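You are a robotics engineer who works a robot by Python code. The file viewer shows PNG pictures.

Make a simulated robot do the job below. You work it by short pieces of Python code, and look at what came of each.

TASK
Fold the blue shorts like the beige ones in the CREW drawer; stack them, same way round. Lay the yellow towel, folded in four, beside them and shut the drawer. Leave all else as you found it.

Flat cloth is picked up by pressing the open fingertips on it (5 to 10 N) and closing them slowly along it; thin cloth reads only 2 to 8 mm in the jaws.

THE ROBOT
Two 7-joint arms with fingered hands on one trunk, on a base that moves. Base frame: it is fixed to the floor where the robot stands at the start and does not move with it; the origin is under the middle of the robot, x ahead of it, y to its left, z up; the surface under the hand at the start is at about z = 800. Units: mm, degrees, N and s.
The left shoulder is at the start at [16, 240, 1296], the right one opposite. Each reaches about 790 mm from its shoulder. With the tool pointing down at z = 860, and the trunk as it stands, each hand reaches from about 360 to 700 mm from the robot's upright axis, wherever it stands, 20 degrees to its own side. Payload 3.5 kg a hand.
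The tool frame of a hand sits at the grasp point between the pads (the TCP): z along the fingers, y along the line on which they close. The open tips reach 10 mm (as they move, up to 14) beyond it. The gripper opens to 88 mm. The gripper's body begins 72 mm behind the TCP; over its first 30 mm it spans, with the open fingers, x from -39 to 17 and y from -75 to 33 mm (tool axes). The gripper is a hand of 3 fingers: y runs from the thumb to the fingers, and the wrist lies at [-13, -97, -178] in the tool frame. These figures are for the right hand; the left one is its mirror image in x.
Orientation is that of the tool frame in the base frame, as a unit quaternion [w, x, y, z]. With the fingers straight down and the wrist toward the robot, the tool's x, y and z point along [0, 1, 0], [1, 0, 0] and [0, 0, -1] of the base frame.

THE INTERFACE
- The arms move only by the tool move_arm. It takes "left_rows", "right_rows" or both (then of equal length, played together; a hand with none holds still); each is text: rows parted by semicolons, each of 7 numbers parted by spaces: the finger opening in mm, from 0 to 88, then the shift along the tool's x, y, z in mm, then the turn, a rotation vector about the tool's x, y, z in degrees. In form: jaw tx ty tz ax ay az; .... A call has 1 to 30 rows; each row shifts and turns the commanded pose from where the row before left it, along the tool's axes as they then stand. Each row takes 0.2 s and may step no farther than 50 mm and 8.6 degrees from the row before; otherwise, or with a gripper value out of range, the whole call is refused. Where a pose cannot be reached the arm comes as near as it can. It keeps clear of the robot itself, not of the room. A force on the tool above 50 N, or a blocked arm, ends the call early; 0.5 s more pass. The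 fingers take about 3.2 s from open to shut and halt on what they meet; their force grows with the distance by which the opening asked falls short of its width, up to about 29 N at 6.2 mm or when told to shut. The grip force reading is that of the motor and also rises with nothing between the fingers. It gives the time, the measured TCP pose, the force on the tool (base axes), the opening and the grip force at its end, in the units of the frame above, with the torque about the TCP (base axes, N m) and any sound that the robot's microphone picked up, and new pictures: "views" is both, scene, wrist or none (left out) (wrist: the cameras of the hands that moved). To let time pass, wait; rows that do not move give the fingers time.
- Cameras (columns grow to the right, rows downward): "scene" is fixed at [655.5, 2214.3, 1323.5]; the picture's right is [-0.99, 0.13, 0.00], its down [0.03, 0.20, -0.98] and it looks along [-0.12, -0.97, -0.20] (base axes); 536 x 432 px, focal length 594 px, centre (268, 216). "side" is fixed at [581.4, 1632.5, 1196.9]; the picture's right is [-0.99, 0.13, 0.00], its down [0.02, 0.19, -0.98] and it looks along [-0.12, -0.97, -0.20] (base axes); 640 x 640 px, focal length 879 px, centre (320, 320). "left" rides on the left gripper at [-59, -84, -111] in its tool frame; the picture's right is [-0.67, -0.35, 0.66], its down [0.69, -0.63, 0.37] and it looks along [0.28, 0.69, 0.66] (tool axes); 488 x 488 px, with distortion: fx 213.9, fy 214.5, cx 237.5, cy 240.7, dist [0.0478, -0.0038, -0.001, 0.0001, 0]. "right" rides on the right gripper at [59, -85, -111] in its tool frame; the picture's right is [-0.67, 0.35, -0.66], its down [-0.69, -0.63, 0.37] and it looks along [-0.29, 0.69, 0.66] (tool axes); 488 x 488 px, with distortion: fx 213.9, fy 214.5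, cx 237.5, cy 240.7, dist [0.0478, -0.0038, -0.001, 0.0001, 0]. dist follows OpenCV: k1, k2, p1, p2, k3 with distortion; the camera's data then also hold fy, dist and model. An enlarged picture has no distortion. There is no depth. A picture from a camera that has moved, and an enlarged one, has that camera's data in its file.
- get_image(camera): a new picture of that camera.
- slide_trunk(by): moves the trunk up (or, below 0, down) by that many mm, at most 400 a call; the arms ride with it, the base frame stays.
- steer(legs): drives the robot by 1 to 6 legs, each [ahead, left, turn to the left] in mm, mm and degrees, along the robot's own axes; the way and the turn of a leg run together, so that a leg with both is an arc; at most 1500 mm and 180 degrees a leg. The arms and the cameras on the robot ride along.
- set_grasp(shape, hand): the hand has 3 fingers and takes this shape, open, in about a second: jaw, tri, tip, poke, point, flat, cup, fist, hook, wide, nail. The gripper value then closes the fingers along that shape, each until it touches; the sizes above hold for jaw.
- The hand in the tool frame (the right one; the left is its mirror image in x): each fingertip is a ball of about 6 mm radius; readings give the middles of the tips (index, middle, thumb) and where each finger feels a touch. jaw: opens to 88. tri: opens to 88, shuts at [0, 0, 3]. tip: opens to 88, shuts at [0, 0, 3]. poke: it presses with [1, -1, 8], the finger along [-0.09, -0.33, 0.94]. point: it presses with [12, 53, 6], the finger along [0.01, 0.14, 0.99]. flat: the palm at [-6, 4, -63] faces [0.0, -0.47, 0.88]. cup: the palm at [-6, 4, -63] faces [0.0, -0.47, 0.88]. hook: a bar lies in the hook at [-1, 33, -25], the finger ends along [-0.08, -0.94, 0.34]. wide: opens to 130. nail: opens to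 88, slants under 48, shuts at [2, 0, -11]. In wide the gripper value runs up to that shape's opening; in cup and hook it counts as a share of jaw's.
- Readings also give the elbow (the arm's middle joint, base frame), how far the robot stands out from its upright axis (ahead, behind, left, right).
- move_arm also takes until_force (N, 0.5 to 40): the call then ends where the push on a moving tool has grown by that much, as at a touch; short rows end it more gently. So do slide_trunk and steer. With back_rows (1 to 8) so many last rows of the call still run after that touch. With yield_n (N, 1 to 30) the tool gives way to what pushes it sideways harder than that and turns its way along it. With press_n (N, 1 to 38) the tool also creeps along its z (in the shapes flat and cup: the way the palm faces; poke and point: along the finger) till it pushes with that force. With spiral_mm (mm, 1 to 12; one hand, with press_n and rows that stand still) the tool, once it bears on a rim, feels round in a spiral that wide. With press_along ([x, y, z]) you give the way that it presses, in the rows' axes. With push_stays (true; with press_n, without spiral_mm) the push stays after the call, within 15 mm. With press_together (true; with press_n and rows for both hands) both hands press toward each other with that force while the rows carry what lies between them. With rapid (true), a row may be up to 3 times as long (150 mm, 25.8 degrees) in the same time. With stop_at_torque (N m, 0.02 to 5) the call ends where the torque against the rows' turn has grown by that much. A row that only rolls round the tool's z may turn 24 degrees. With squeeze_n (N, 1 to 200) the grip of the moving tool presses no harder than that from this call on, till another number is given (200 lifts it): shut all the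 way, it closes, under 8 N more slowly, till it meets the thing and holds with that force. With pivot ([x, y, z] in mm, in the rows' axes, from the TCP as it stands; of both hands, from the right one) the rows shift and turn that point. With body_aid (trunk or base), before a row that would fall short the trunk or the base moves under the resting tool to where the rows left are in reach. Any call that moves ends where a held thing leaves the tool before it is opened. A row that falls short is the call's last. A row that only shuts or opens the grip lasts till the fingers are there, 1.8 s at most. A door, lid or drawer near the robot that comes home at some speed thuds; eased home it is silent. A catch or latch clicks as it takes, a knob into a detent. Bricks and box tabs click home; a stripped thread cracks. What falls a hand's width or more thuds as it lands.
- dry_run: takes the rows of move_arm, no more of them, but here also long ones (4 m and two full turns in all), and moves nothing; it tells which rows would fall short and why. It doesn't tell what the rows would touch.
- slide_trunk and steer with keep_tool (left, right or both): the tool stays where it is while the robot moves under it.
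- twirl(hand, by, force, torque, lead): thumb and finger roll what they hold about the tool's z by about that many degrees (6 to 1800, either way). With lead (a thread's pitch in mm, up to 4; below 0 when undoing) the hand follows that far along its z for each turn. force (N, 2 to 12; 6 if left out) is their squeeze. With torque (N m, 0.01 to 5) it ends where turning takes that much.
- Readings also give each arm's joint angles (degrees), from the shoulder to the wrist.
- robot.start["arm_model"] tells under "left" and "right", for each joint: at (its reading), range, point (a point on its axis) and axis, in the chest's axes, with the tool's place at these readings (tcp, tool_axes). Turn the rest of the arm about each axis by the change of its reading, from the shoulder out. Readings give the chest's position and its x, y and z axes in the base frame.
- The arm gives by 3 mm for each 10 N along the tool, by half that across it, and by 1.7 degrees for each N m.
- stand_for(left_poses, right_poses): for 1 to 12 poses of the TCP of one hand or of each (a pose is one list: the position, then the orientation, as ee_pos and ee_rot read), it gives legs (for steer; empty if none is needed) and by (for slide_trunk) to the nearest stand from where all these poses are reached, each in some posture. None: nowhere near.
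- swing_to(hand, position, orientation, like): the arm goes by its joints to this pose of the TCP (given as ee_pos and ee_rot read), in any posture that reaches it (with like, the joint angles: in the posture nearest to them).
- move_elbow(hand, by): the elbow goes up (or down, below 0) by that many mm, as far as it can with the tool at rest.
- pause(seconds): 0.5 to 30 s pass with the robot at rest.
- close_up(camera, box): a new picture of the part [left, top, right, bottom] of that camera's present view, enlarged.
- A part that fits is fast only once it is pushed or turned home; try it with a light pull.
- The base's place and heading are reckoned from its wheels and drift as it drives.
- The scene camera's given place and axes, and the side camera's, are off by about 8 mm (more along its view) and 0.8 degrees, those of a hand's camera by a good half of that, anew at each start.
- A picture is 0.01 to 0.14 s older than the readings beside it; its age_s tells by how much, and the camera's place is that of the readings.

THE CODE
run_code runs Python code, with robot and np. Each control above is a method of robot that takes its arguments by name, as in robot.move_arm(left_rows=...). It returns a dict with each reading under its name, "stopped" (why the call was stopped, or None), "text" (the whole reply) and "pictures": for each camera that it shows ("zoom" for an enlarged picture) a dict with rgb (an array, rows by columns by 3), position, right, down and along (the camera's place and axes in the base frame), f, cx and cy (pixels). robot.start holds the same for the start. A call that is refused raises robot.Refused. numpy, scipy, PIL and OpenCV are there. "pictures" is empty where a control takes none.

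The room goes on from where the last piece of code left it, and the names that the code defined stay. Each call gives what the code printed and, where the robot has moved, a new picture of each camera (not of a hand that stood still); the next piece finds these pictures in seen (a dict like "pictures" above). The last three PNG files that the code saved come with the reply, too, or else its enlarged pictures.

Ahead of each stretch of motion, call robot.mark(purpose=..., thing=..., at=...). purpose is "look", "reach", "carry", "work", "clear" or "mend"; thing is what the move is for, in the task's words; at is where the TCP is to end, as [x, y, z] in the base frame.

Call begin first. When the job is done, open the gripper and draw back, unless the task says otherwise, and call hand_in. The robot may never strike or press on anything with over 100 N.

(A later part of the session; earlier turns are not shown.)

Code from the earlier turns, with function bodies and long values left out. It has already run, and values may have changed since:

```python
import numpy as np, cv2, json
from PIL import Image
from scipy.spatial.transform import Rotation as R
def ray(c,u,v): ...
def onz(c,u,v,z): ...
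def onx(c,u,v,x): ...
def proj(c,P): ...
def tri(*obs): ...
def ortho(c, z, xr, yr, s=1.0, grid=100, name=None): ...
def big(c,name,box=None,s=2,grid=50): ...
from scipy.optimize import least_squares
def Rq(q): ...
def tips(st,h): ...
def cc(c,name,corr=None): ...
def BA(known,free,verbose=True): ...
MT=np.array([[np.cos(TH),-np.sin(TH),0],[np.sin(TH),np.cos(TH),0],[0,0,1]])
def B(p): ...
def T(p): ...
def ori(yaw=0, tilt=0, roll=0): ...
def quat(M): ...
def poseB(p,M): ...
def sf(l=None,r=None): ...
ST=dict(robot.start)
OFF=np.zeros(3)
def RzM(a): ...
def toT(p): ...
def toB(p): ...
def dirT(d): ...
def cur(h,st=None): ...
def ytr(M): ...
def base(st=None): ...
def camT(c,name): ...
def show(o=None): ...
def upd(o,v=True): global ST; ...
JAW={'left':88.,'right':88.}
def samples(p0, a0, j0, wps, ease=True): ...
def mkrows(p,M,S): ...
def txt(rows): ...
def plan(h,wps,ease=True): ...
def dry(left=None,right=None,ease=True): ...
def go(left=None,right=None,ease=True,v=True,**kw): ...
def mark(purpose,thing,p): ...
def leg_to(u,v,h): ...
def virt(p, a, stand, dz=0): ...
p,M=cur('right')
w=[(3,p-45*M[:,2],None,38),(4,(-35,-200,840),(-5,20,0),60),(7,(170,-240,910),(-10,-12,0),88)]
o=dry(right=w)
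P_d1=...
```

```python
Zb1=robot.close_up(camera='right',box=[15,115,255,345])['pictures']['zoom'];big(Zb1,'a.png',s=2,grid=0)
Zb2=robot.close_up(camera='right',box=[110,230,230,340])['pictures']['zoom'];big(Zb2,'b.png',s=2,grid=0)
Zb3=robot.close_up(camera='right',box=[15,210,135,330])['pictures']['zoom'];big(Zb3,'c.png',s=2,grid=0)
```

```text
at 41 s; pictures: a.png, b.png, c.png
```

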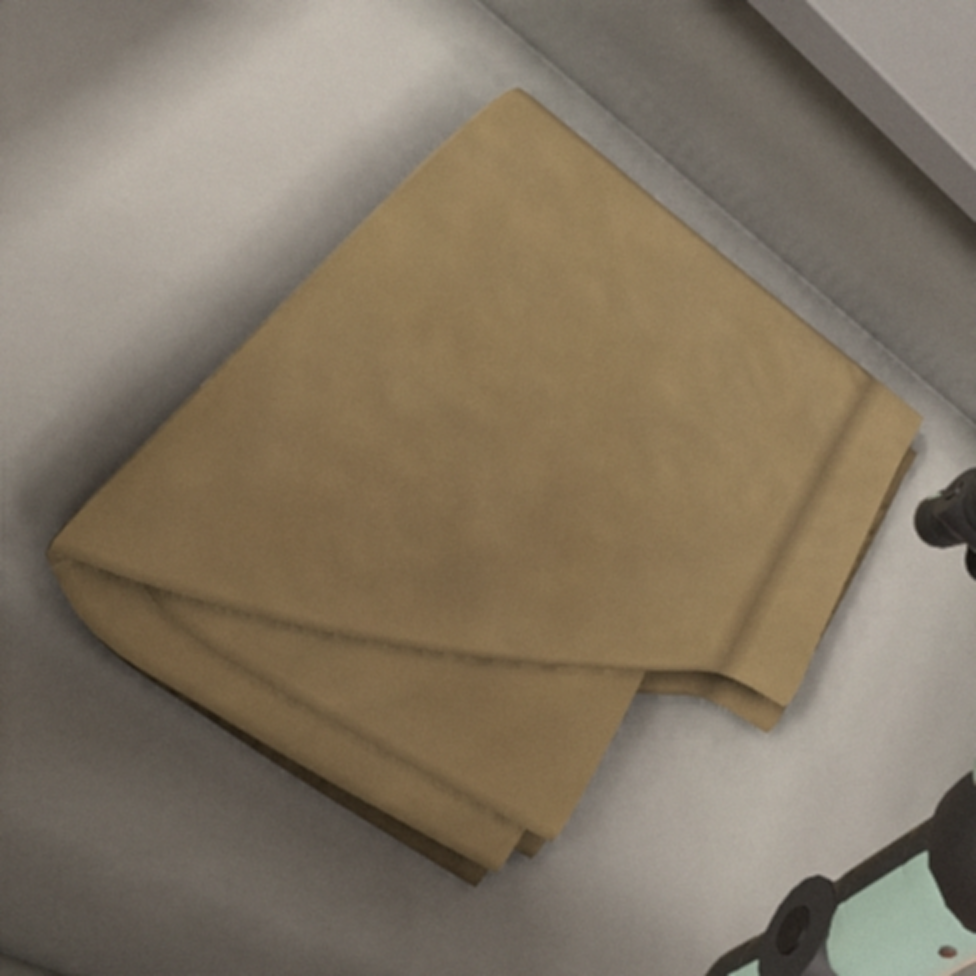

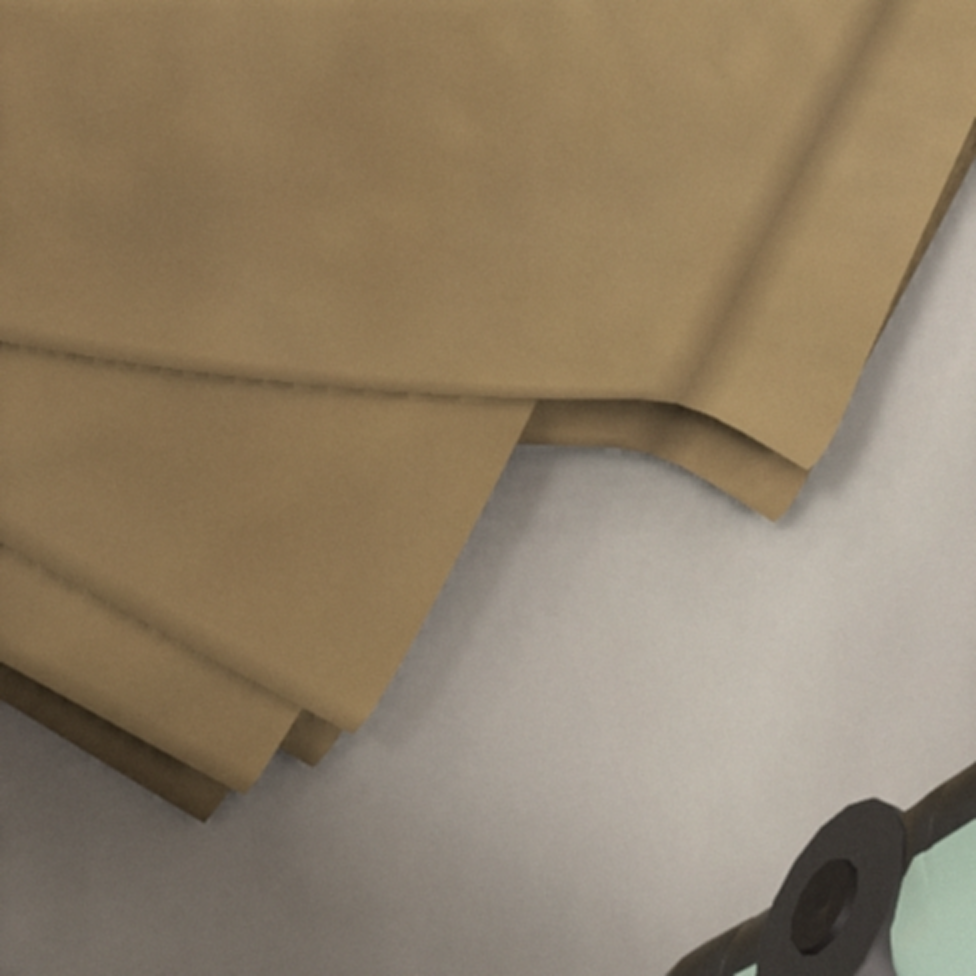

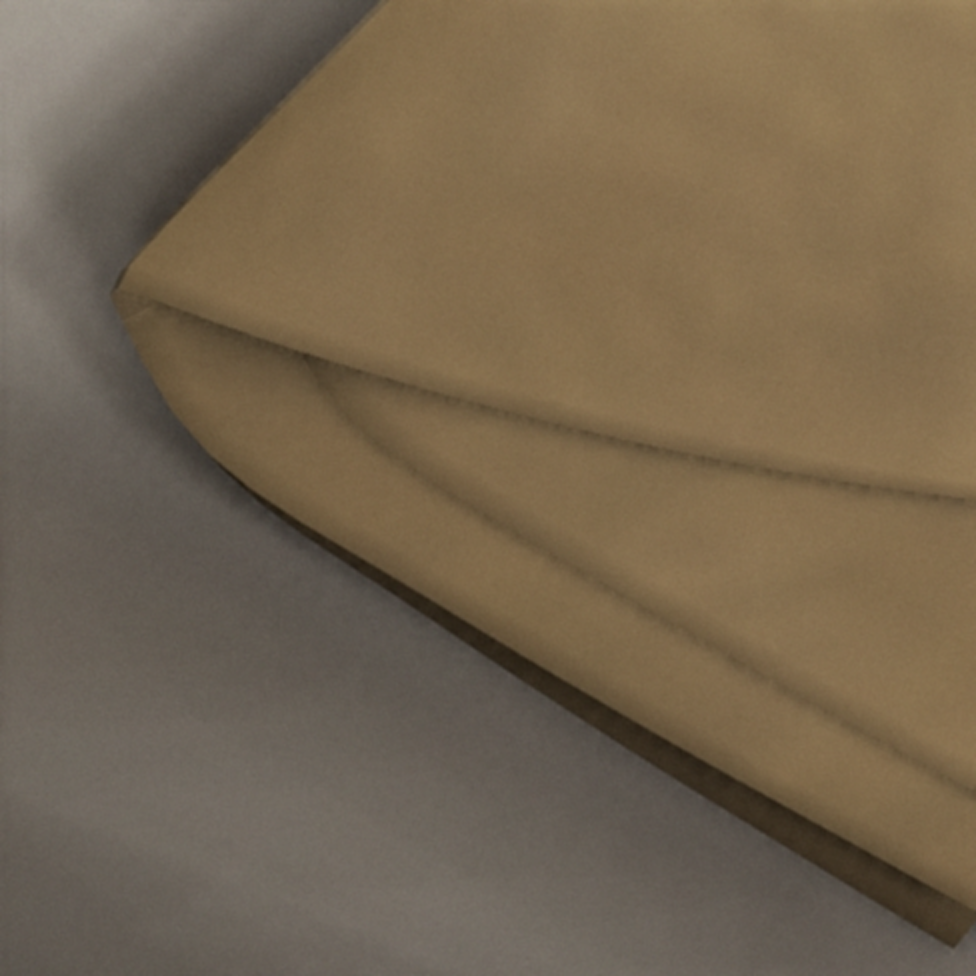

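```python
AM=robot.start['arm_model']
def fk_chest(h,q,links=False):
    m=AM[h];Rr=np.eye(3);t=np.zeros(3);pts=[]
    for i in range(7):
        p=np.array(m['point'][i]);pts.append(Rr@p+t)
        a=np.array(m['axis'][i]);a=a/np.linalg.norm(a);th=np.radians(q[i]-m['at'][i])
        K=np.array([[0,-a[2],a[1]],[a[2],0,-a[0]],[-a[1],a[0],0]]);Ri=np.eye(3)+np.sin(th)*K+(1-np.cos(th))*K@K
        t=Rr@(p-Ri@p)+t;Rr=Rr@Ri
    P=Rr@np.array(m['tcp'])+t;M=Rr@np.array(m['tool_axes']).T
    return (P,M,np.array(pts)) if links else (P,M)
def chestT(st=None):
    st=st or ST
    return toT(st['chest position']),np.stack([dirT(a) for a in st['chest axes']],1)
def chest_at(stand,z=None):
    c,A=chestT();b=base()
    rel=RzM(-b[2])@(c-[b[0],b[1],0]);Ar=RzM(-b[2])@A
    if z is not None:
        rel=np.array([np.interp(z,CHZ,CHX),0,z]);Ar=R.from_euler('y',np.interp(z,CHZ,CHP),degrees=True).as_matrix()
    return RzM(stand[2])@rel+[stand[0],stand[1],0],RzM(stand[2])@Ar
CHZ=[925,1158,1295];CHX=[67,13,-20];CHP=[18,7.5,1.2]
def fk(h,q,ch=None):
    c,A=ch or chestT();P,M,pts=fk_chest(h,q,True);return A@P+c,A@M,pts@A.T+c
def ik(h,p,a,q0,ch=None,w=0.02):
    ch=ch or chestT();Mt=ori(*a);rg=np.array(AM[h]['range']);q0=np.clip(np.array(q0,float),rg[:,0]+2.1,rg[:,1]-2.1)
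    def res(q):
        P,M,_=fk(h,q,ch);return np.r_[P-p,np.degrees(R.from_matrix(Mt.T@M).as_rotvec())*3,w*(q-q0)]
    s=least_squares(res,q0,bounds=(rg[:,0]+2,rg[:,1]-2));r=res(s.x)
    return s.x,np.linalg.norm(r[:3]),np.linalg.norm(r[3:6])/3,fk(h,s.x,ch)[2]
for h in['left','right']:
    P,M,pts=fk(h,ST[h+'_joint angles']);print(P.round(1),ytr(M).round(1),cur(h)[0].round(1),pts[[1,3,5,6]].round(0).tolist())
QN=[10,40,-20,100,10,-50,70]
def tryik(h,lst,stand=None,z=None,q0=None):
    ch=chest_at(stand if stand is not None else base(),z);q=QN if q0 is None else q0
    for p,a in lst:
        q,e,ea,pts=ik(h,np.array(p,float),a,q,ch);print(h,np.round(p).tolist(),a,'err %.0f %.0f'%(e,ea),'q',q.round().astype(int).tolist(),'elb',pts[3].round().tolist(),'wr',pts[5].round().tolist())
    return q
tryik('right',[((230,-20,930),(-45,-10,0)),((450,150,950),(0,0,0))])
tryik('right',[((230,-20,930),(-45,-10,0)),((450,150,950),(0,0,0))],q0=ST['right_joint angles'])
tryik('right',[((565,245,803),(0,0,0)),((740,245,980),(0,0,0)),((920,245,830),(0,0,0)),((920,245,830),(0,15,0))],stand=(200,380,0))
tryik('left',[((565,480,803),(0,0,0)),((740,480,980),(0,0,0)),((920,480,830),(0,0,0)),((920,480,830),(0,15,0))],stand=(200,380,0))
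# column size
cs=camT(seen['side'],'side');cn=camT(seen['scene'],'scene')
def onv(c,u,v,y):
    o,d=ray(c,u,v);return o+d*(y-o[1])/d[1]
print(tri((cs,639,362),(cn,430,232)))
for uv in [(347,400),(347,500),(345,600)]: print(ray(cs,*uv), [onv(cs,*uv,y).round() for y in (250,417,580)])
```

```text
[429.7 703.4 901.1] [-0.1 20.1 -0.2] [429.9 701.8 900.4] [[61.0, 659.0, 1153.0], [79.0, 923.0, 1007.0], [277.0, 717.0, 1035.0], [324.0, 717.0, 1005.0]]
[ 168.6 -238.2  914.4] [ -9.9 -12.1  -0.1] [ 168.2 -240.2  912. ] [[43.0, 180.0, 1163.0], [-120.0, -69.0, 1112.0], [110.0, -240.0, 1109.0], [133.0, -245.0, 1059.0]]
right [230, -20, 930] (-45, -10, 0) err 14 5 q [-64, 77, 53, 142, 85, -83, 100] elb [-70.0, -99.0, 1190.0] wr [194.0, -7.0, 1124.0]
right [450, 150, 950] (0, 0, 0) err 0 0 q [-64, 132, 58, 126, 66, -54, 100] elb [197.0, -55.0, 1274.0] wr [353.0, 137.0, 1128.0]
right [230, -20, 930] (-45, -10, 0) err 20 14 q [-27, 37, 54, 142, -162, 126, 170] elb [-87.0, -14.0, 968.0] wr [152.0, -43.0, 1124.0]
right [450, 150, 950] (0, 0, 0) err 15 13 q [23, 50, 2, 126, -162, 112, 170] elb [166.0, -45.0, 976.0] wr [369.0, 86.0, 1132.0]
right [565, 245, 803] (0, 0, 0) err 0 0 q [4, 15, -29, 132, 27, -110, 68] elb [260.0, 77.0, 858.0] wr [468.0, 232.0, 981.0]
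right [740, 245, 980] (0, 0, 0) err 0 0 q [47, 0, 0, 110, 51, -143, 67] elb [470.0, 178.0, 935.0] wr [643.0, 232.0, 1158.0]
right [920, 245, 830] (0, 0, 0) err 0 0 q [68, 10, -14, 34, 31, -64, 38] elb [546.0, 162.0, 1034.0] wr [823.0, 232.0, 1008.0]
right [920, 245, 830] (0, 15, 0) err 0 0 q [55, 12, -17, 54, 17, -56, 45] elb [510.0, 136.0, 976.0] wr [780.0, 232.0, 977.0]
left [565, 480, 803] (0, 0, 0) err 0 0 q [4, 6, -32, 129, 19, -111, 65] elb [257.0, 638.0, 851.0] wr [468.0, 493.0, 981.0]
left [740, 480, 980] (0, 0, 0) err 0 0 q [48, -9, 0, 107, 39, -140, 62] elb [462.0, 541.0, 940.0] wr [643.0, 493.0, 1158.0]
left [920, 480, 830] (0, 0, 0) err 0 0 q [73, 5, -12, 25, 25, -60, 39] elb [550.0, 569.0, 1052.0] wr [823.0, 493.0, 1008.0]
left [920, 480, 830] (0, 15, 0) err 0 0 q [58, 6, -15, 50, 11, -56, 47] elb [513.0, 597.0, 981.0] wr [780.0, 493.0, 977.0]
(array([-224.7,  407.8,  899.7]), [10.0, 10.0])
(array([-145.49792066, 1719.87596131, 1196.445072  ]), array([ 0.25210379, -0.92517115, -0.28372878])) [array([255., 250., 746.]), array([210., 417., 797.]), array([165., 580., 847.])]
(array([-145.49792066, 1719.87596131, 1196.445072  ]), array([ 0.24144829, -0.88932406, -0.38833676])) [array([254., 250., 555.]), array([208., 417., 628.]), array([164., 580., 699.])]
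(array([-145.49792066, 1719.87596131, 1196.445072  ]), array([ 0.23054863, -0.84416601, -0.48397425])) [array([256., 250., 354.]), array([210., 417., 449.]), array([166., 580., 543.])]
at 41 s; pictures: none, as the robot has not moved
```

```python
C_d1=camT(P_d1,'right');C_b1=camT(Zb1,'right');C_b2=camT(Zb2,'right');C_b3=camT(Zb3,'right')
mark('reach','blue shorts',(570,250,803))
o=upd(robot.steer(legs=[leg_to(200,390,0)]))
P_d2=robot.get_image(camera='right')['pictures']['right'];C_d2=camT(P_d2,'right')
ortho(C_d2,640,(0,480),(-560,180),1.4,50,'a.png')
P_l2=robot.get_image(camera='left')['pictures']['left'];C_l2=camT(P_l2,'left')
ortho(C_l2,804,(400,1150),(100,950),1.2,50,'b.png')
```

```text
t 42.9 stopped None base [199.9 395.7   0. ] chest [ 211.  389. 1157.] pitch 7.6 trunk [-234.0, 221.0]
  left [619.8 676.7 899.9] [ 0.2 20.1 -0.1] w 87.5 gf 0.0 F [ 0.7 -0.8  0.5] elb [ 267.  895. 1008.] q [2, 63, -14, 140, 32, -75, 80]
  right [ 362.3 -266.4  911.4] [ -9.7 -12.2  -0. ] w 81.5 gf 0.0 F [-0.7 -1.4  1.5] elb [  71.  -97. 1111.] q [-52, 58, 56, 98, -113, 79, 134]
at 44 s; pictures: scene, right, left, side, a.png, b.png
```

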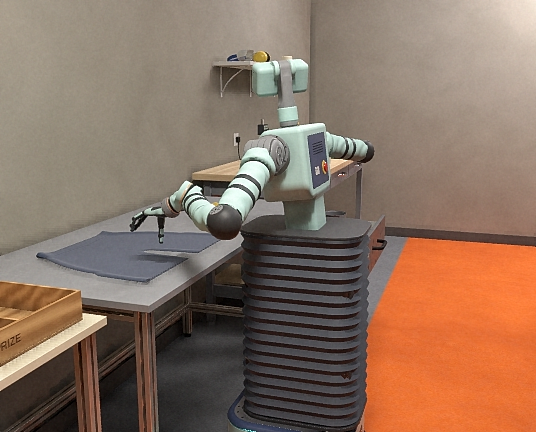

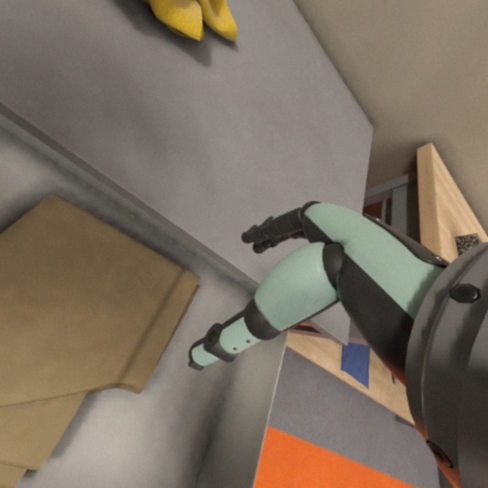

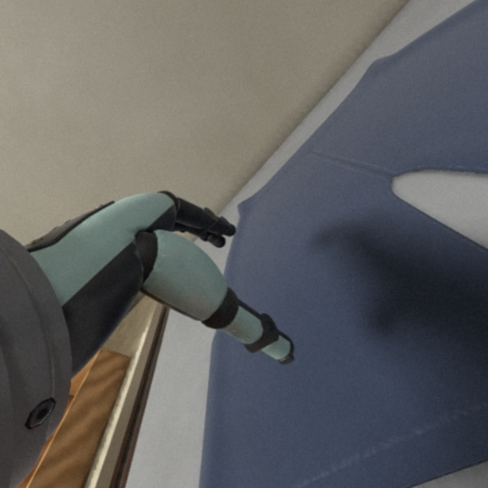

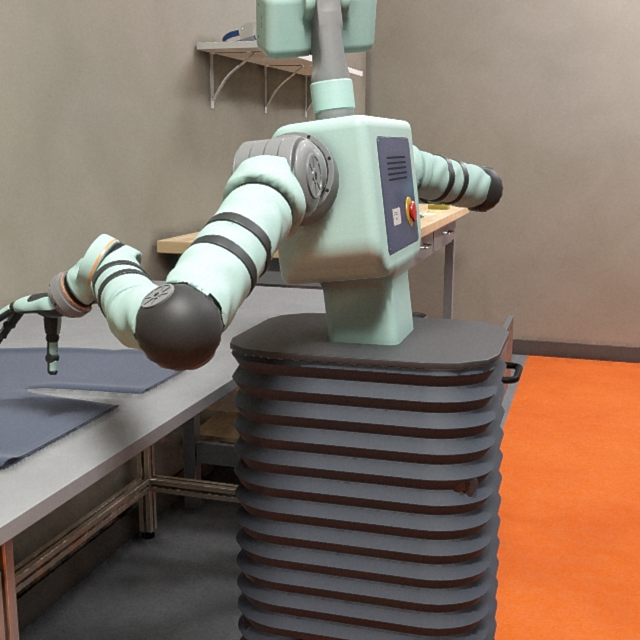

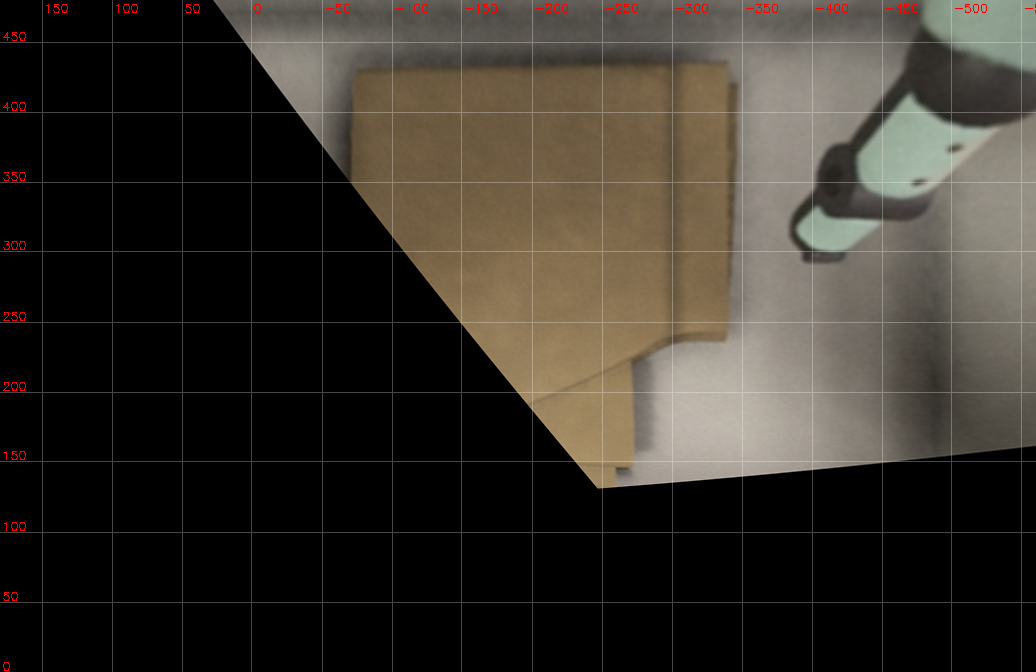

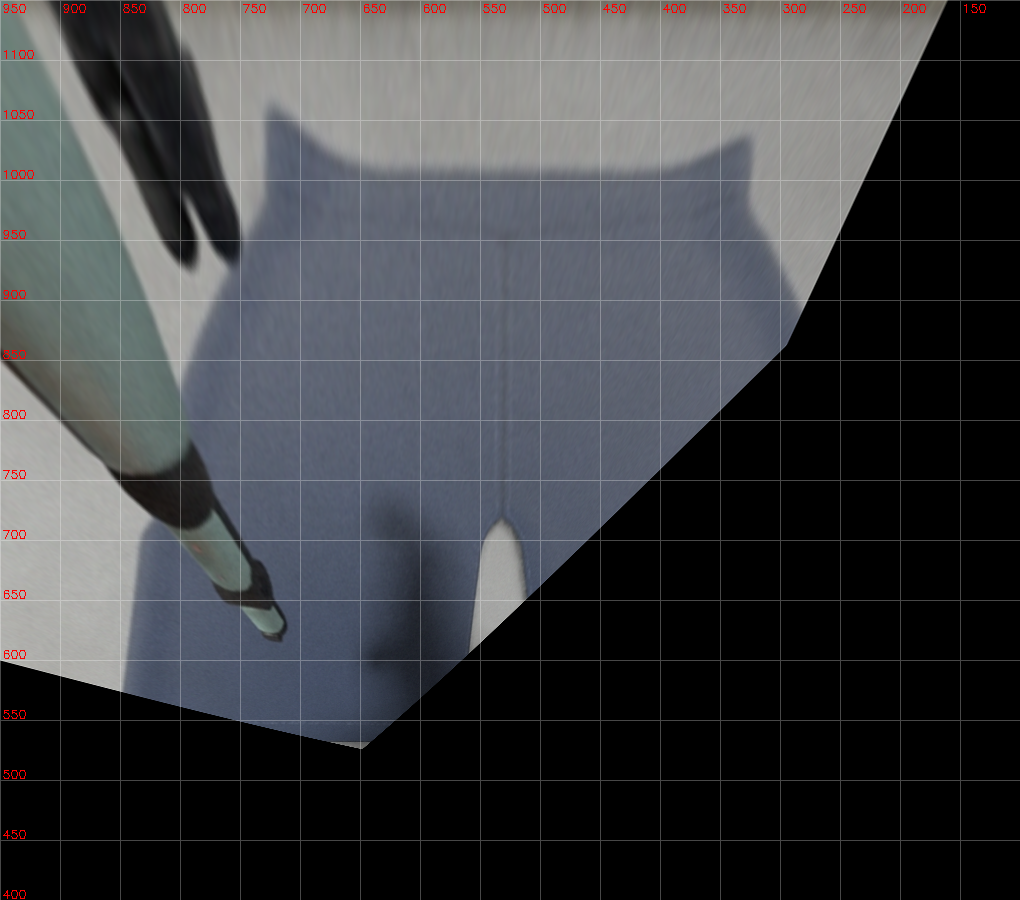

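```python
q0=np.array(ST['right_joint angles'])
for qn in ([5,50,-20,125,25,-70,70],[0,70,-10,130,40,-60,80]):
  for tgt in [((560,245,900),(0,0,0)),((560,245,950),(0,0,0))]:
    q1=tryik('right',[tgt],q0=qn)
    print([ (fk('right',q0+(q1-q0)*s)[0].round().tolist()) for s in np.linspace(0,1,9)])
dry(right=[(8,(470,0,950),(0,0,0),60),(8,(560,245,900),(0,0,0),56)],left=[(8,(590,570,900),(0,10,0),60),(8,(560,472,900),(0,0,0),56)])
```

```text
right [560, 245, 900] (0, 0, 0) err 5 1 q [6, -21, -12, 142, 22, -132, 40] elb [271.0, 266.0, 874.0] wr [471.0, 237.0, 1078.0]
[[362.0, -264.0, 913.0], [435.0, -227.0, 885.0], [502.0, -194.0, 890.0], [542.0, -173.0, 902.0], [561.0, -147.0, 889.0], [574.0, -87.0, 853.0], [586.0, 19.0, 827.0], [585.0, 145.0, 843.0], [564.0, 247.0, 898.0]]
right [560, 245, 950] (0, 0, 0) err 16 5 q [45, 41, -36, 142, 108, -162, 142] elb [460.0, -3.0, 986.0] wr [494.0, 242.0, 1133.0]
[[362.0, -264.0, 913.0], [509.0, -188.0, 928.0], [610.0, -129.0, 991.0], [671.0, -97.0, 1033.0], [714.0, -52.0, 1020.0], [729.0, 41.0, 977.0], [693.0, 153.0, 942.0], [625.0, 225.0, 932.0], [575.0, 250.0, 947.0]]
right [560, 245, 900] (0, 0, 0) err 5 1 q [6, -21, -12, 142, 22, -132, 40] elb [271.0, 266.0, 874.0] wr [471.0, 237.0, 1078.0]
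[[362.0, -264.0, 913.0], [435.0, -227.0, 885.0], [502.0, -194.0, 890.0], [542.0, -173.0, 902.0], [561.0, -147.0, 889.0], [574.0, -87.0, 853.0], [586.0, 19.0, 827.0], [585.0, 145.0, 843.0], [564.0, 247.0, 898.0]]
right [560, 245, 950] (0, 0, 0) err 16 5 q [45, 41, -36, 142, 108, -162, 142] elb [460.0, -3.0, 986.0] wr [494.0, 242.0, 1133.0]
[[362.0, -264.0, 913.0], [509.0, -188.0, 928.0], [610.0, -129.0, 991.0], [671.0, -97.0, 1033.0], [714.0, -52.0, 1020.0], [729.0, 41.0, 977.0], [693.0, 153.0, 942.0], [625.0, 225.0, 932.0], [575.0, 250.0, 947.0]]
left 16 max step 16.6 1.5
right 16 max step 43.3 2.7
left hand would fall short: row 7 (row 7: joint 4 at its end (1 is at the shoulder); short by 16.0 mm and 1.0 degrees; another posture of the arm reaches the last pose; with body_aid the robot looks for a place from which the rows are in reach)
right hand would fall short: row 7, 8, 9, 10, 11, 12, 13, 14, 15, 16 (row 7: joint 4, 7 at its end (1 is at the shoulder); short by 4.0 mm and 0.0 degrees; the last pose is in reach with the trunk moved by 50.0 mm; with body_aid the robot looks for a place from which the rows are in reach)
left fingertips at the last pose, as now bent (base frame): [[746.0, 173.0, 899.0], [753.0, 185.0, 898.0], [658.0, 218.0, 900.0]]
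right fingertips at the last pose, as now bent (base frame): [[656.0, -24.0, 898.0], [652.0, -38.0, 898.0], [564.0, 13.0, 900.0]]
at 46 s; pictures: scene, side
```

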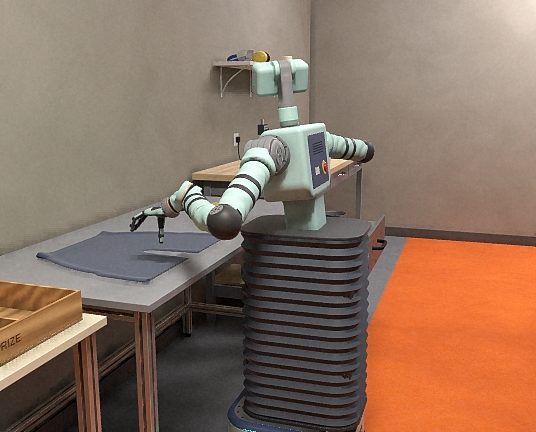

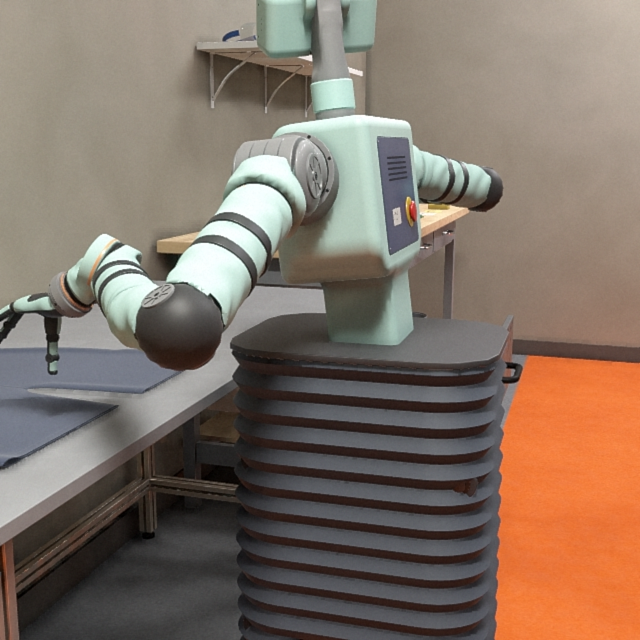

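```python
def ik_e(h,p,a,sw=45,ch=None,q0=None):
    # IK with the elbow swivelled outward from straight down by sw degrees
    ch=ch or chestT();Mt=ori(*a);rg=np.array(AM[h]['range']);s_=1 if h=='left' else -1
    q0=np.clip(np.array(q0 if q0 is not None else [15,50,-25,110,25,-65,75],float),rg[:,0]+2.1,rg[:,1]-2.1)
    def res(q):
        P,M,pts=fk(h,q,ch);ax=pts[5]-pts[1];ax/=np.linalg.norm(ax);e=pts[3]-pts[1];e-=ax*(e@ax)
        dn=np.array([0,0,-1.]);dn-=ax*(dn@ax);dn/=np.linalg.norm(dn);out=np.cross(ax,dn)*s_
        ang=np.degrees(np.arctan2(e@out,e@dn))
        return np.r_[P-p,np.degrees(R.from_matrix(Mt.T@M).as_rotvec())*3,0.1*(ang-sw),0.002*(q-q0)]
    s=least_squares(res,q0,bounds=(rg[:,0]+2,rg[:,1]-2));r=res(s.x)
    return s.x,np.linalg.norm(r[:3]),np.linalg.norm(r[3:6])/3,fk(h,s.x,ch)[2]
for p,a in [((610,230,900),(0,0,0)),((640,200,930),(0,0,0)),((590,240,870),(0,0,0))]:
  for sw in (45,65):
    q1,e,ea,pts=ik_e('right',np.array(p,float),a,sw)
    print(p,sw,round(e),q1.round(),pts[3].round())
    print('   ',[ (fk('right',q0+(q1-q0)*s)[0].round().astype(int).tolist()) for s in np.linspace(0,1,9)])
```

```text
(610, 230, 900) 45 0 [  30.   37.  -30.  136.   67. -132.  101.] [398.  -3. 934.]
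    [[362, -264, 913], [484, -202, 911], [581, -146, 949], [644, -110, 986], [687, -76, 989], [713, -15, 959], [709, 79, 921], [668, 172, 899], [610, 230, 900]]
(610, 230, 900) 65 0 [  41.   52.  -44.  137.   69. -119.  111.] [ 433.  -49. 1006.]
    [[362, -264, 913], [495, -187, 909], [598, -111, 949], [667, -54, 994], [713, -5, 1011], [738, 59, 992], [727, 138, 955], [677, 205, 919], [610, 230, 900]]
(640, 200, 930) 45 0 [  32.   39.  -21.  133.   75. -132.   96.] [411. -13. 950.]
    [[362, -264, 913], [488, -206, 920], [585, -158, 969], [648, -132, 1013], [691, -108, 1018], [722, -52, 987], [726, 41, 949], [692, 138, 928], [640, 200, 930]]
(640, 200, 930) 65 0 [  41.   55.  -34.  133.   75. -116.  103.] [ 430.  -62. 1022.]
    [[362, -264, 913], [497, -192, 918], [601, -123, 966], [670, -75, 1017], [718, -36, 1037], [747, 20, 1021], [745, 96, 984], [703, 166, 949], [640, 200, 930]]
(590, 240, 870) 45 0 [  26.   37.  -35.  137.   58. -127.  101.] [378.  -5. 924.]
    [[362, -264, 913], [478, -200, 902], [573, -139, 930], [637, -95, 961], [679, -56, 964], [702, 5, 936], [695, 93, 898], [651, 183, 873], [590, 240, 870]]
(590, 240, 870) 65 0 [  39.   51.  -50.  138.   61. -118.  114.] [424. -46. 994.]
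    [[362, -264, 913], [490, -186, 901], [592, -105, 932], [661, -42, 970], [705, 13, 984], [726, 78, 965], [711, 156, 927], [659, 219, 890], [590, 240, 870]]
at 46 s; pictures: none, as the robot has not moved
```

```python
def swing(h,p,a,sw=55,q0=None):
    q1,e,ea,pts=ik_e(h,np.array(p,float),a,sw,q0=q0)
    pb=toB(p);Mb=MT@RzM(-OFF[2])@ori(*a)
    return upd(robot.swing_to(hand=h,position=[float(x) for x in pb],orientation=quat(Mb),like=[float(x) for x in q1]))
mark('reach','blue shorts',(572,245,812))
swing('right',(600,240,885),(0,0,0),58)
wl=[(5,(605,560,875),(0,8,0),66),(5,(572,472,835),(0,0,0),56)];wr=[(10,(572,245,835),(0,0,0),56)]
o=dry(left=wl,right=wr)
if 'every row is in reach' in o['text']:
    go(left=wl,right=wr)
    def pic(n):
        return camT(robot.get_image(camera=n)['pictures'][n],n)
    a=ortho(pic('left'),804,(420,820),(150,650),1.0,50);b=ortho(pic('right'),804,(420,820),(150,650),1.0,50)
    Image.fromarray(np.hstack([a,b])).save('a.png')
```

```text
t 50.0 stopped None base [199.7 395.7   0. ] chest [ 211.  391. 1157.] pitch 7.6 trunk [-234.0, 221.0]
  left [618.5 678.  900. ] [ 0.2 20.1 -0.3] w 87.5 gf 0.0 F [0.9 0.3 0.7] elb [ 265.  896. 1008.] q [2, 63, -14, 141, 32, -75, 80]
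  right [600.3 240.7 884.9] [-0.2  0.1  0.1] w 81.5 gf 0.2 F [1.8 0.2 1.2] elb [418. -32. 971.] q [36, 46, -42, 137, 66, -124, 111]
left 10 max step 28.7 2.9
right 10 max step 7.6 0.0
every row is in reach
left fingertips at the last pose, as now bent (base frame): [[758.0, 166.0, 833.0], [765.0, 179.0, 832.0], [670.0, 212.0, 834.0]]
right fingertips at the last pose, as now bent (base frame): [[667.0, -30.0, 832.0], [663.0, -44.0, 832.0], [575.0, 6.0, 834.0]]
t 53.2 stopped None base [199.7 395.7   0. ] chest [ 211.  390. 1157.] pitch 7.6 trunk [-234.0, 221.0]
  left [571.8 470.8 834.6] [ 0.1  0.1 -0.1] w 57.8 gf 0.1 F [-0.4  0.8  0.5] elb [358. 710. 880.] q [23, 21, -44, 131, 43, -130, 99]
  right [571.7 243.5 835. ] [ 0.2 -0.   0.2] w 55.4 gf 0.1 F [ 1.9 -1.5  0.8] elb [384. -35. 951.] q [29, 45, -49, 137, 51, -116, 108]
  > left joints allow a turn about the tool's z of: [330.0, -40.0]
  > right joints allow a turn about the tool's z of: [50.0, -320.0]
at 53 s; pictures: scene, right, left, side, a.png
```

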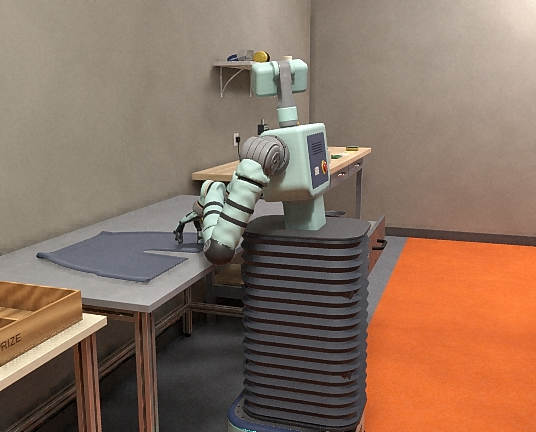

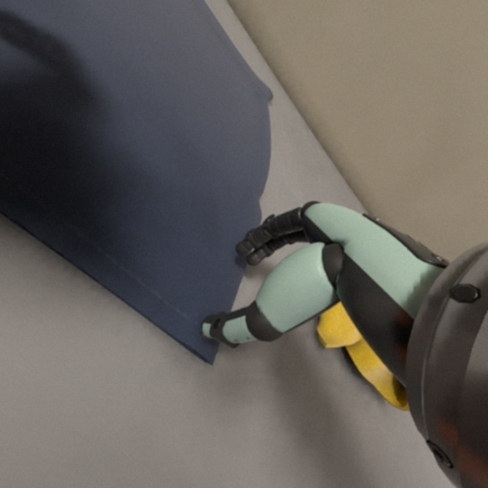

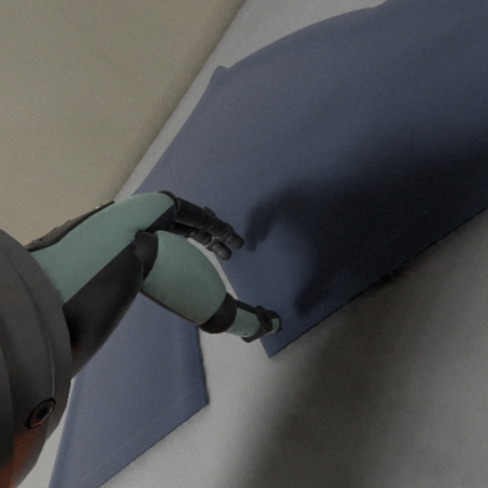

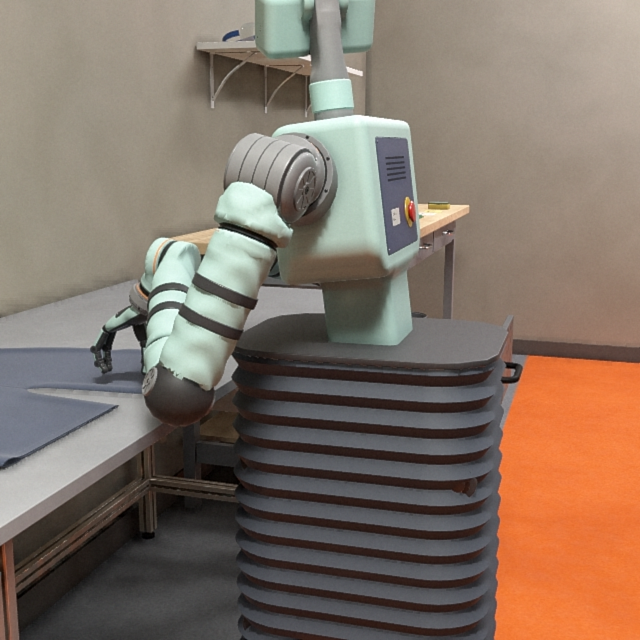

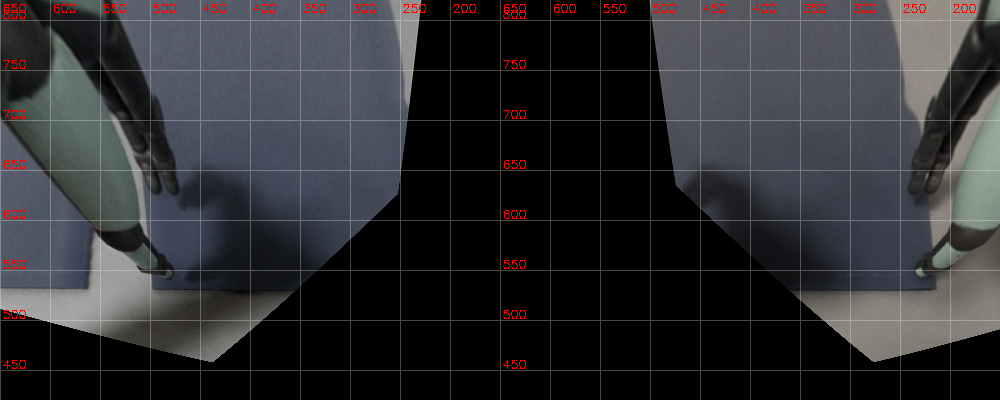

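```python
def pinch(hands,n=7,step=4.5,keep='fingers',still=5):
    kw={}
    N=int(np.ceil(max(JAW[h] for h in hands)/step))
    for h in hands:
        j0=JAW[h];s={'fingers':0.5,'thumb':-0.5,'mid':0}[keep if isinstance(keep,str) else keep[h]]*j0/N
        rows=[[j0,0,0,0,0,0,0]]*still+[[j0*(1-(i+1)/N),0,s,0,0,0,0] for i in range(N)]+[[0]*7]*2
        kw[h+'_rows']=txt(rows)
    o=robot.move_arm(press_n=n,**kw)
    for h in hands: JAW[h]=0.
    return upd(o)
mark('reach','blue shorts',(602,245,811))
go(left=[(3,(574,473,817),(0,0,0),56)],right=[(3,(574,245,817),(0,0,0),56)],v=False)
o=pinch(['left','right'])
print(o['left_fingertips'],o['right_fingertips'])
def zoom(n,box,name=None,s=1):
    z=robot.close_up(camera=n,box=box)['pictures']['zoom']
    if name: big(z,name,s=s,grid=0)
    return z
def tipzoom(name='a.png'):
    a=zoom('left',[150,180,370,400])['rgb'];b=zoom('right',[110,180,330,400])['rgb']
    Image.fromarray(np.hstack([a,b])).save(name)
tipzoom()
```

```text
t 59.2 stopped None base [199.7 395.7   0. ] chest [ 209.  390. 1157.] pitch 7.5 trunk [-234.0, 221.0]
  left [600.5 472.3 809.9] [ 0.1  0.4 -0.1] w 11.9 gf 29.1 F [-1.7 -0.2  8.6] elb [375. 724. 891.] q [26, 24, -45, 124, 39, -118, 96]
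  right [600.4 246.7 810.9] [ 0.3  0.3 -0.2] w 9.2 gf 29.0 F [-2.6  0.2  8.6] elb [393. -28. 951.] q [31, 44, -50, 129, 46, -107, 102]
  > left_mean force: [-1.75, 0.8, 7.94]
  > right_mean force: [-1.73, 1.98, 8.45]
  > left joints allow a turn about the tool's z of: [320.0, -40.0]
  > right joints allow a turn about the tool's z of: [60.0, -310.0]
[[-4.2, 11.4, 2.0], [8.0, 9.8, 1.7], [-0.8, -2.2, -0.3]] [[3.1, 12.4, 2.8], [-7.8, 9.3, 1.9], [2.7, -1.0, -1.1]]
at 59 s; pictures: scene, right, left, side, a.png
```

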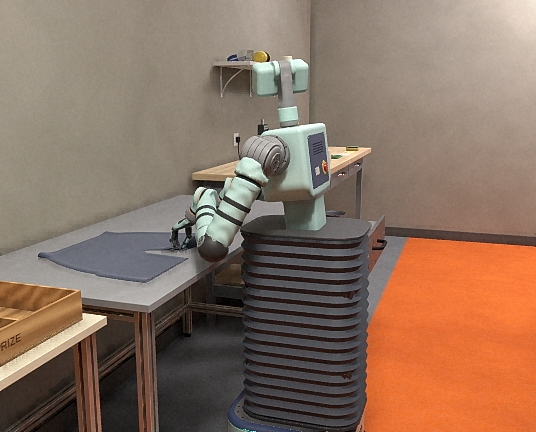

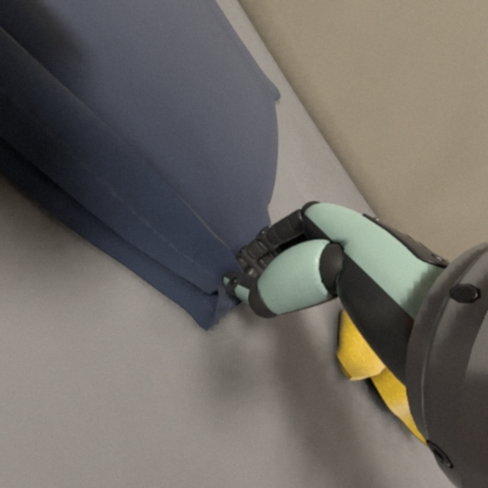

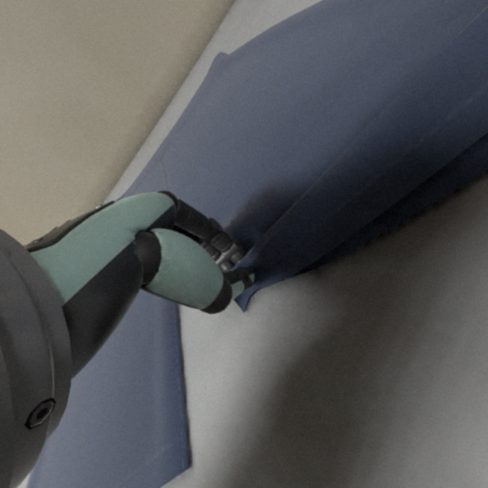

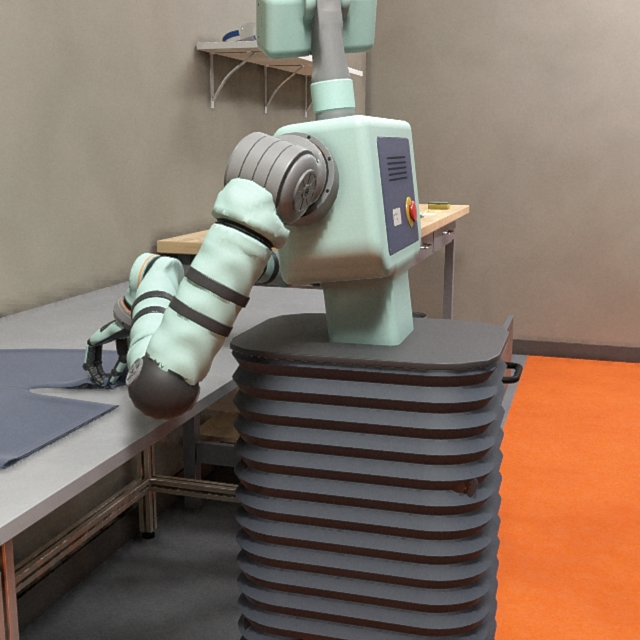

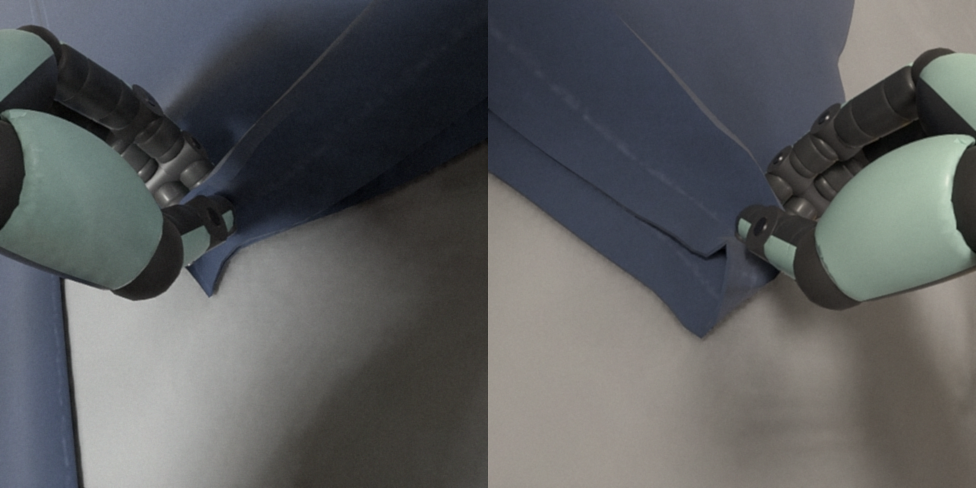

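```python
def pic(n): return camT(robot.get_image(camera=n)['pictures'][n],n)
def zc(n,box): return camT(robot.close_up(camera=n,box=box)['pictures']['zoom'],n)
def both(z,xr,yr,s=1.0,name='a.png',grid=50):
    a=ortho(pic('left'),z,xr,yr,s,grid);b=ortho(pic('right'),z,xr,yr,s,grid)
    Image.fromarray(np.hstack([a,b])).save(name)
both(804,(480,1100),(150,650),1.1)
c=zc('scene',[25,205,215,300]);big(c,'b.png',s=2,grid=0);ortho(c,804,(420,1150),(150,950),1.0,50,'c.png')
```

```text
at 59 s; pictures: a.png, b.png, c.png
```

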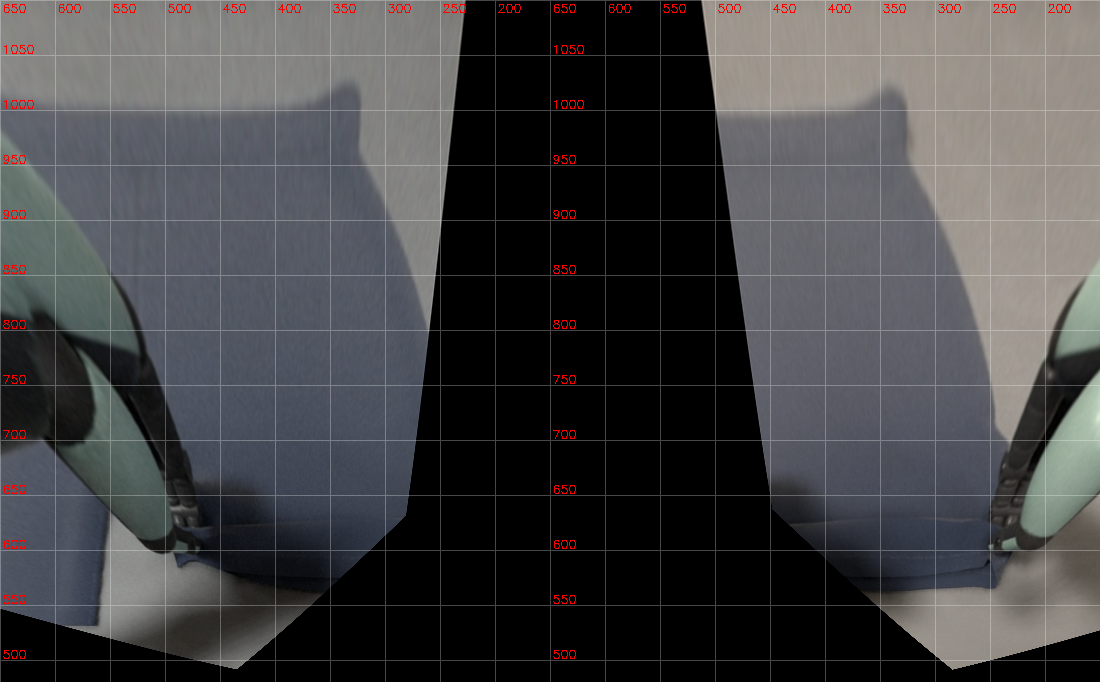

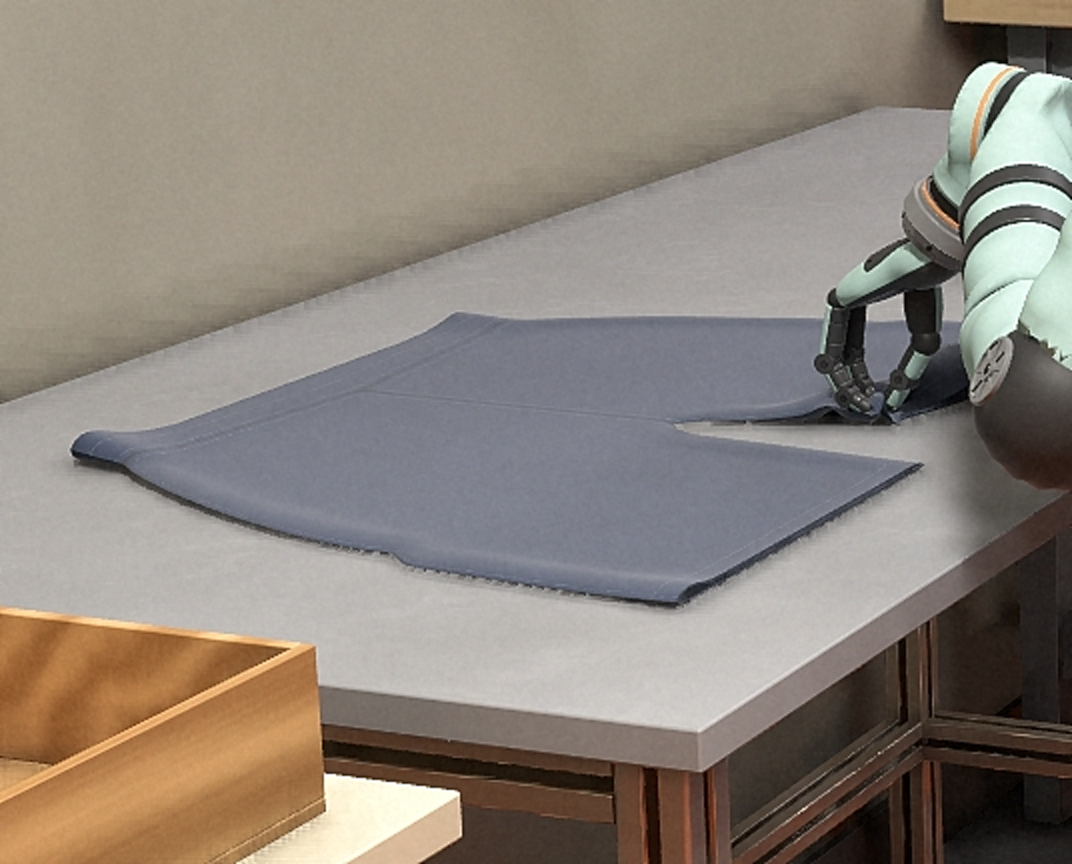

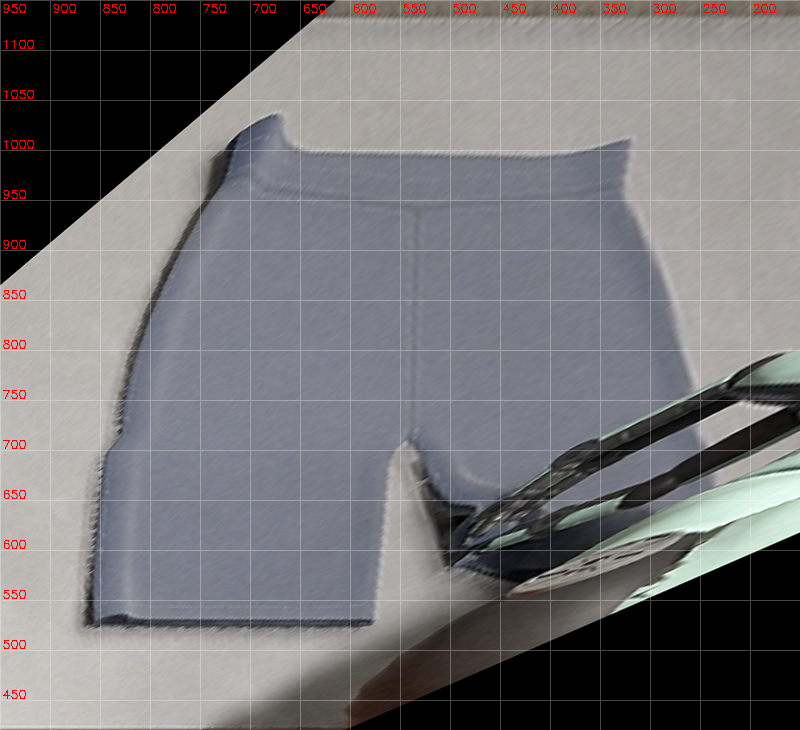

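```python
def arc(v0,v1,du=0): return [(3,(612+du,v0,852),(0,3,0),0),(4,(662+du,v0,902),(0,4,0),0),(4,(730+du,v0,920),(0,0,0),0),(4,(800+du,v1,893),(0,-5,0),0),(5,(848+du,v1,838),(0,-12,0),0)]
wl=arc(473,475);wr=arc(246,244)
o=dry(left=wl,right=wr)
if 'every row is in reach' in o['text']:
    mark('work','blue shorts',(848,244,838))
    go(left=wl,right=wr)
    both(808,(600,1100),(150,650),1.1)
    c=zc('scene',[25,195,215,300]);big(c,'b.png',s=2,grid=0)
```

```text
left 20 max step 20.2 1.7
right 20 max step 20.2 1.7
every row is in reach
left fingertips at the last pose, as now bent (base frame): [[977.0, 72.0, 829.0], [981.0, 83.0, 829.0], [967.0, 80.0, 835.0]]
right fingertips at the last pose, as now bent (base frame): [[884.0, -134.0, 828.0], [877.0, -143.0, 830.0], [873.0, -129.0, 835.0]]
t 63.7 stopped None base [199.7 395.7   0. ] chest [ 214.  390. 1157.] pitch 7.7 trunk [-234.0, 221.0]
  left [849.  474.9 833.2] [ -0.1 -12.4   0.5] w 4.6 gf 29.2 F [-0.9 -2.5  0.1] elb [ 534.  622. 1019.] q [66, 13, -29, 51, 52, -90, 59]
  right [848.8 242.5 833.6] [  0.  -12.2  -0.1] w 6.9 gf 28.8 F [-0.8  1.8  2.1] elb [ 533.   96. 1029.] q [64, 26, -40, 58, 64, -87, 59]
  > left joints allow a turn about the tool's z of: [50.0, -40.0]
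  > right joints allow a turn about the tool's z of: [50.0, -50.0]
at 64 s; pictures: scene, right, left, side, a.png, b.png
```

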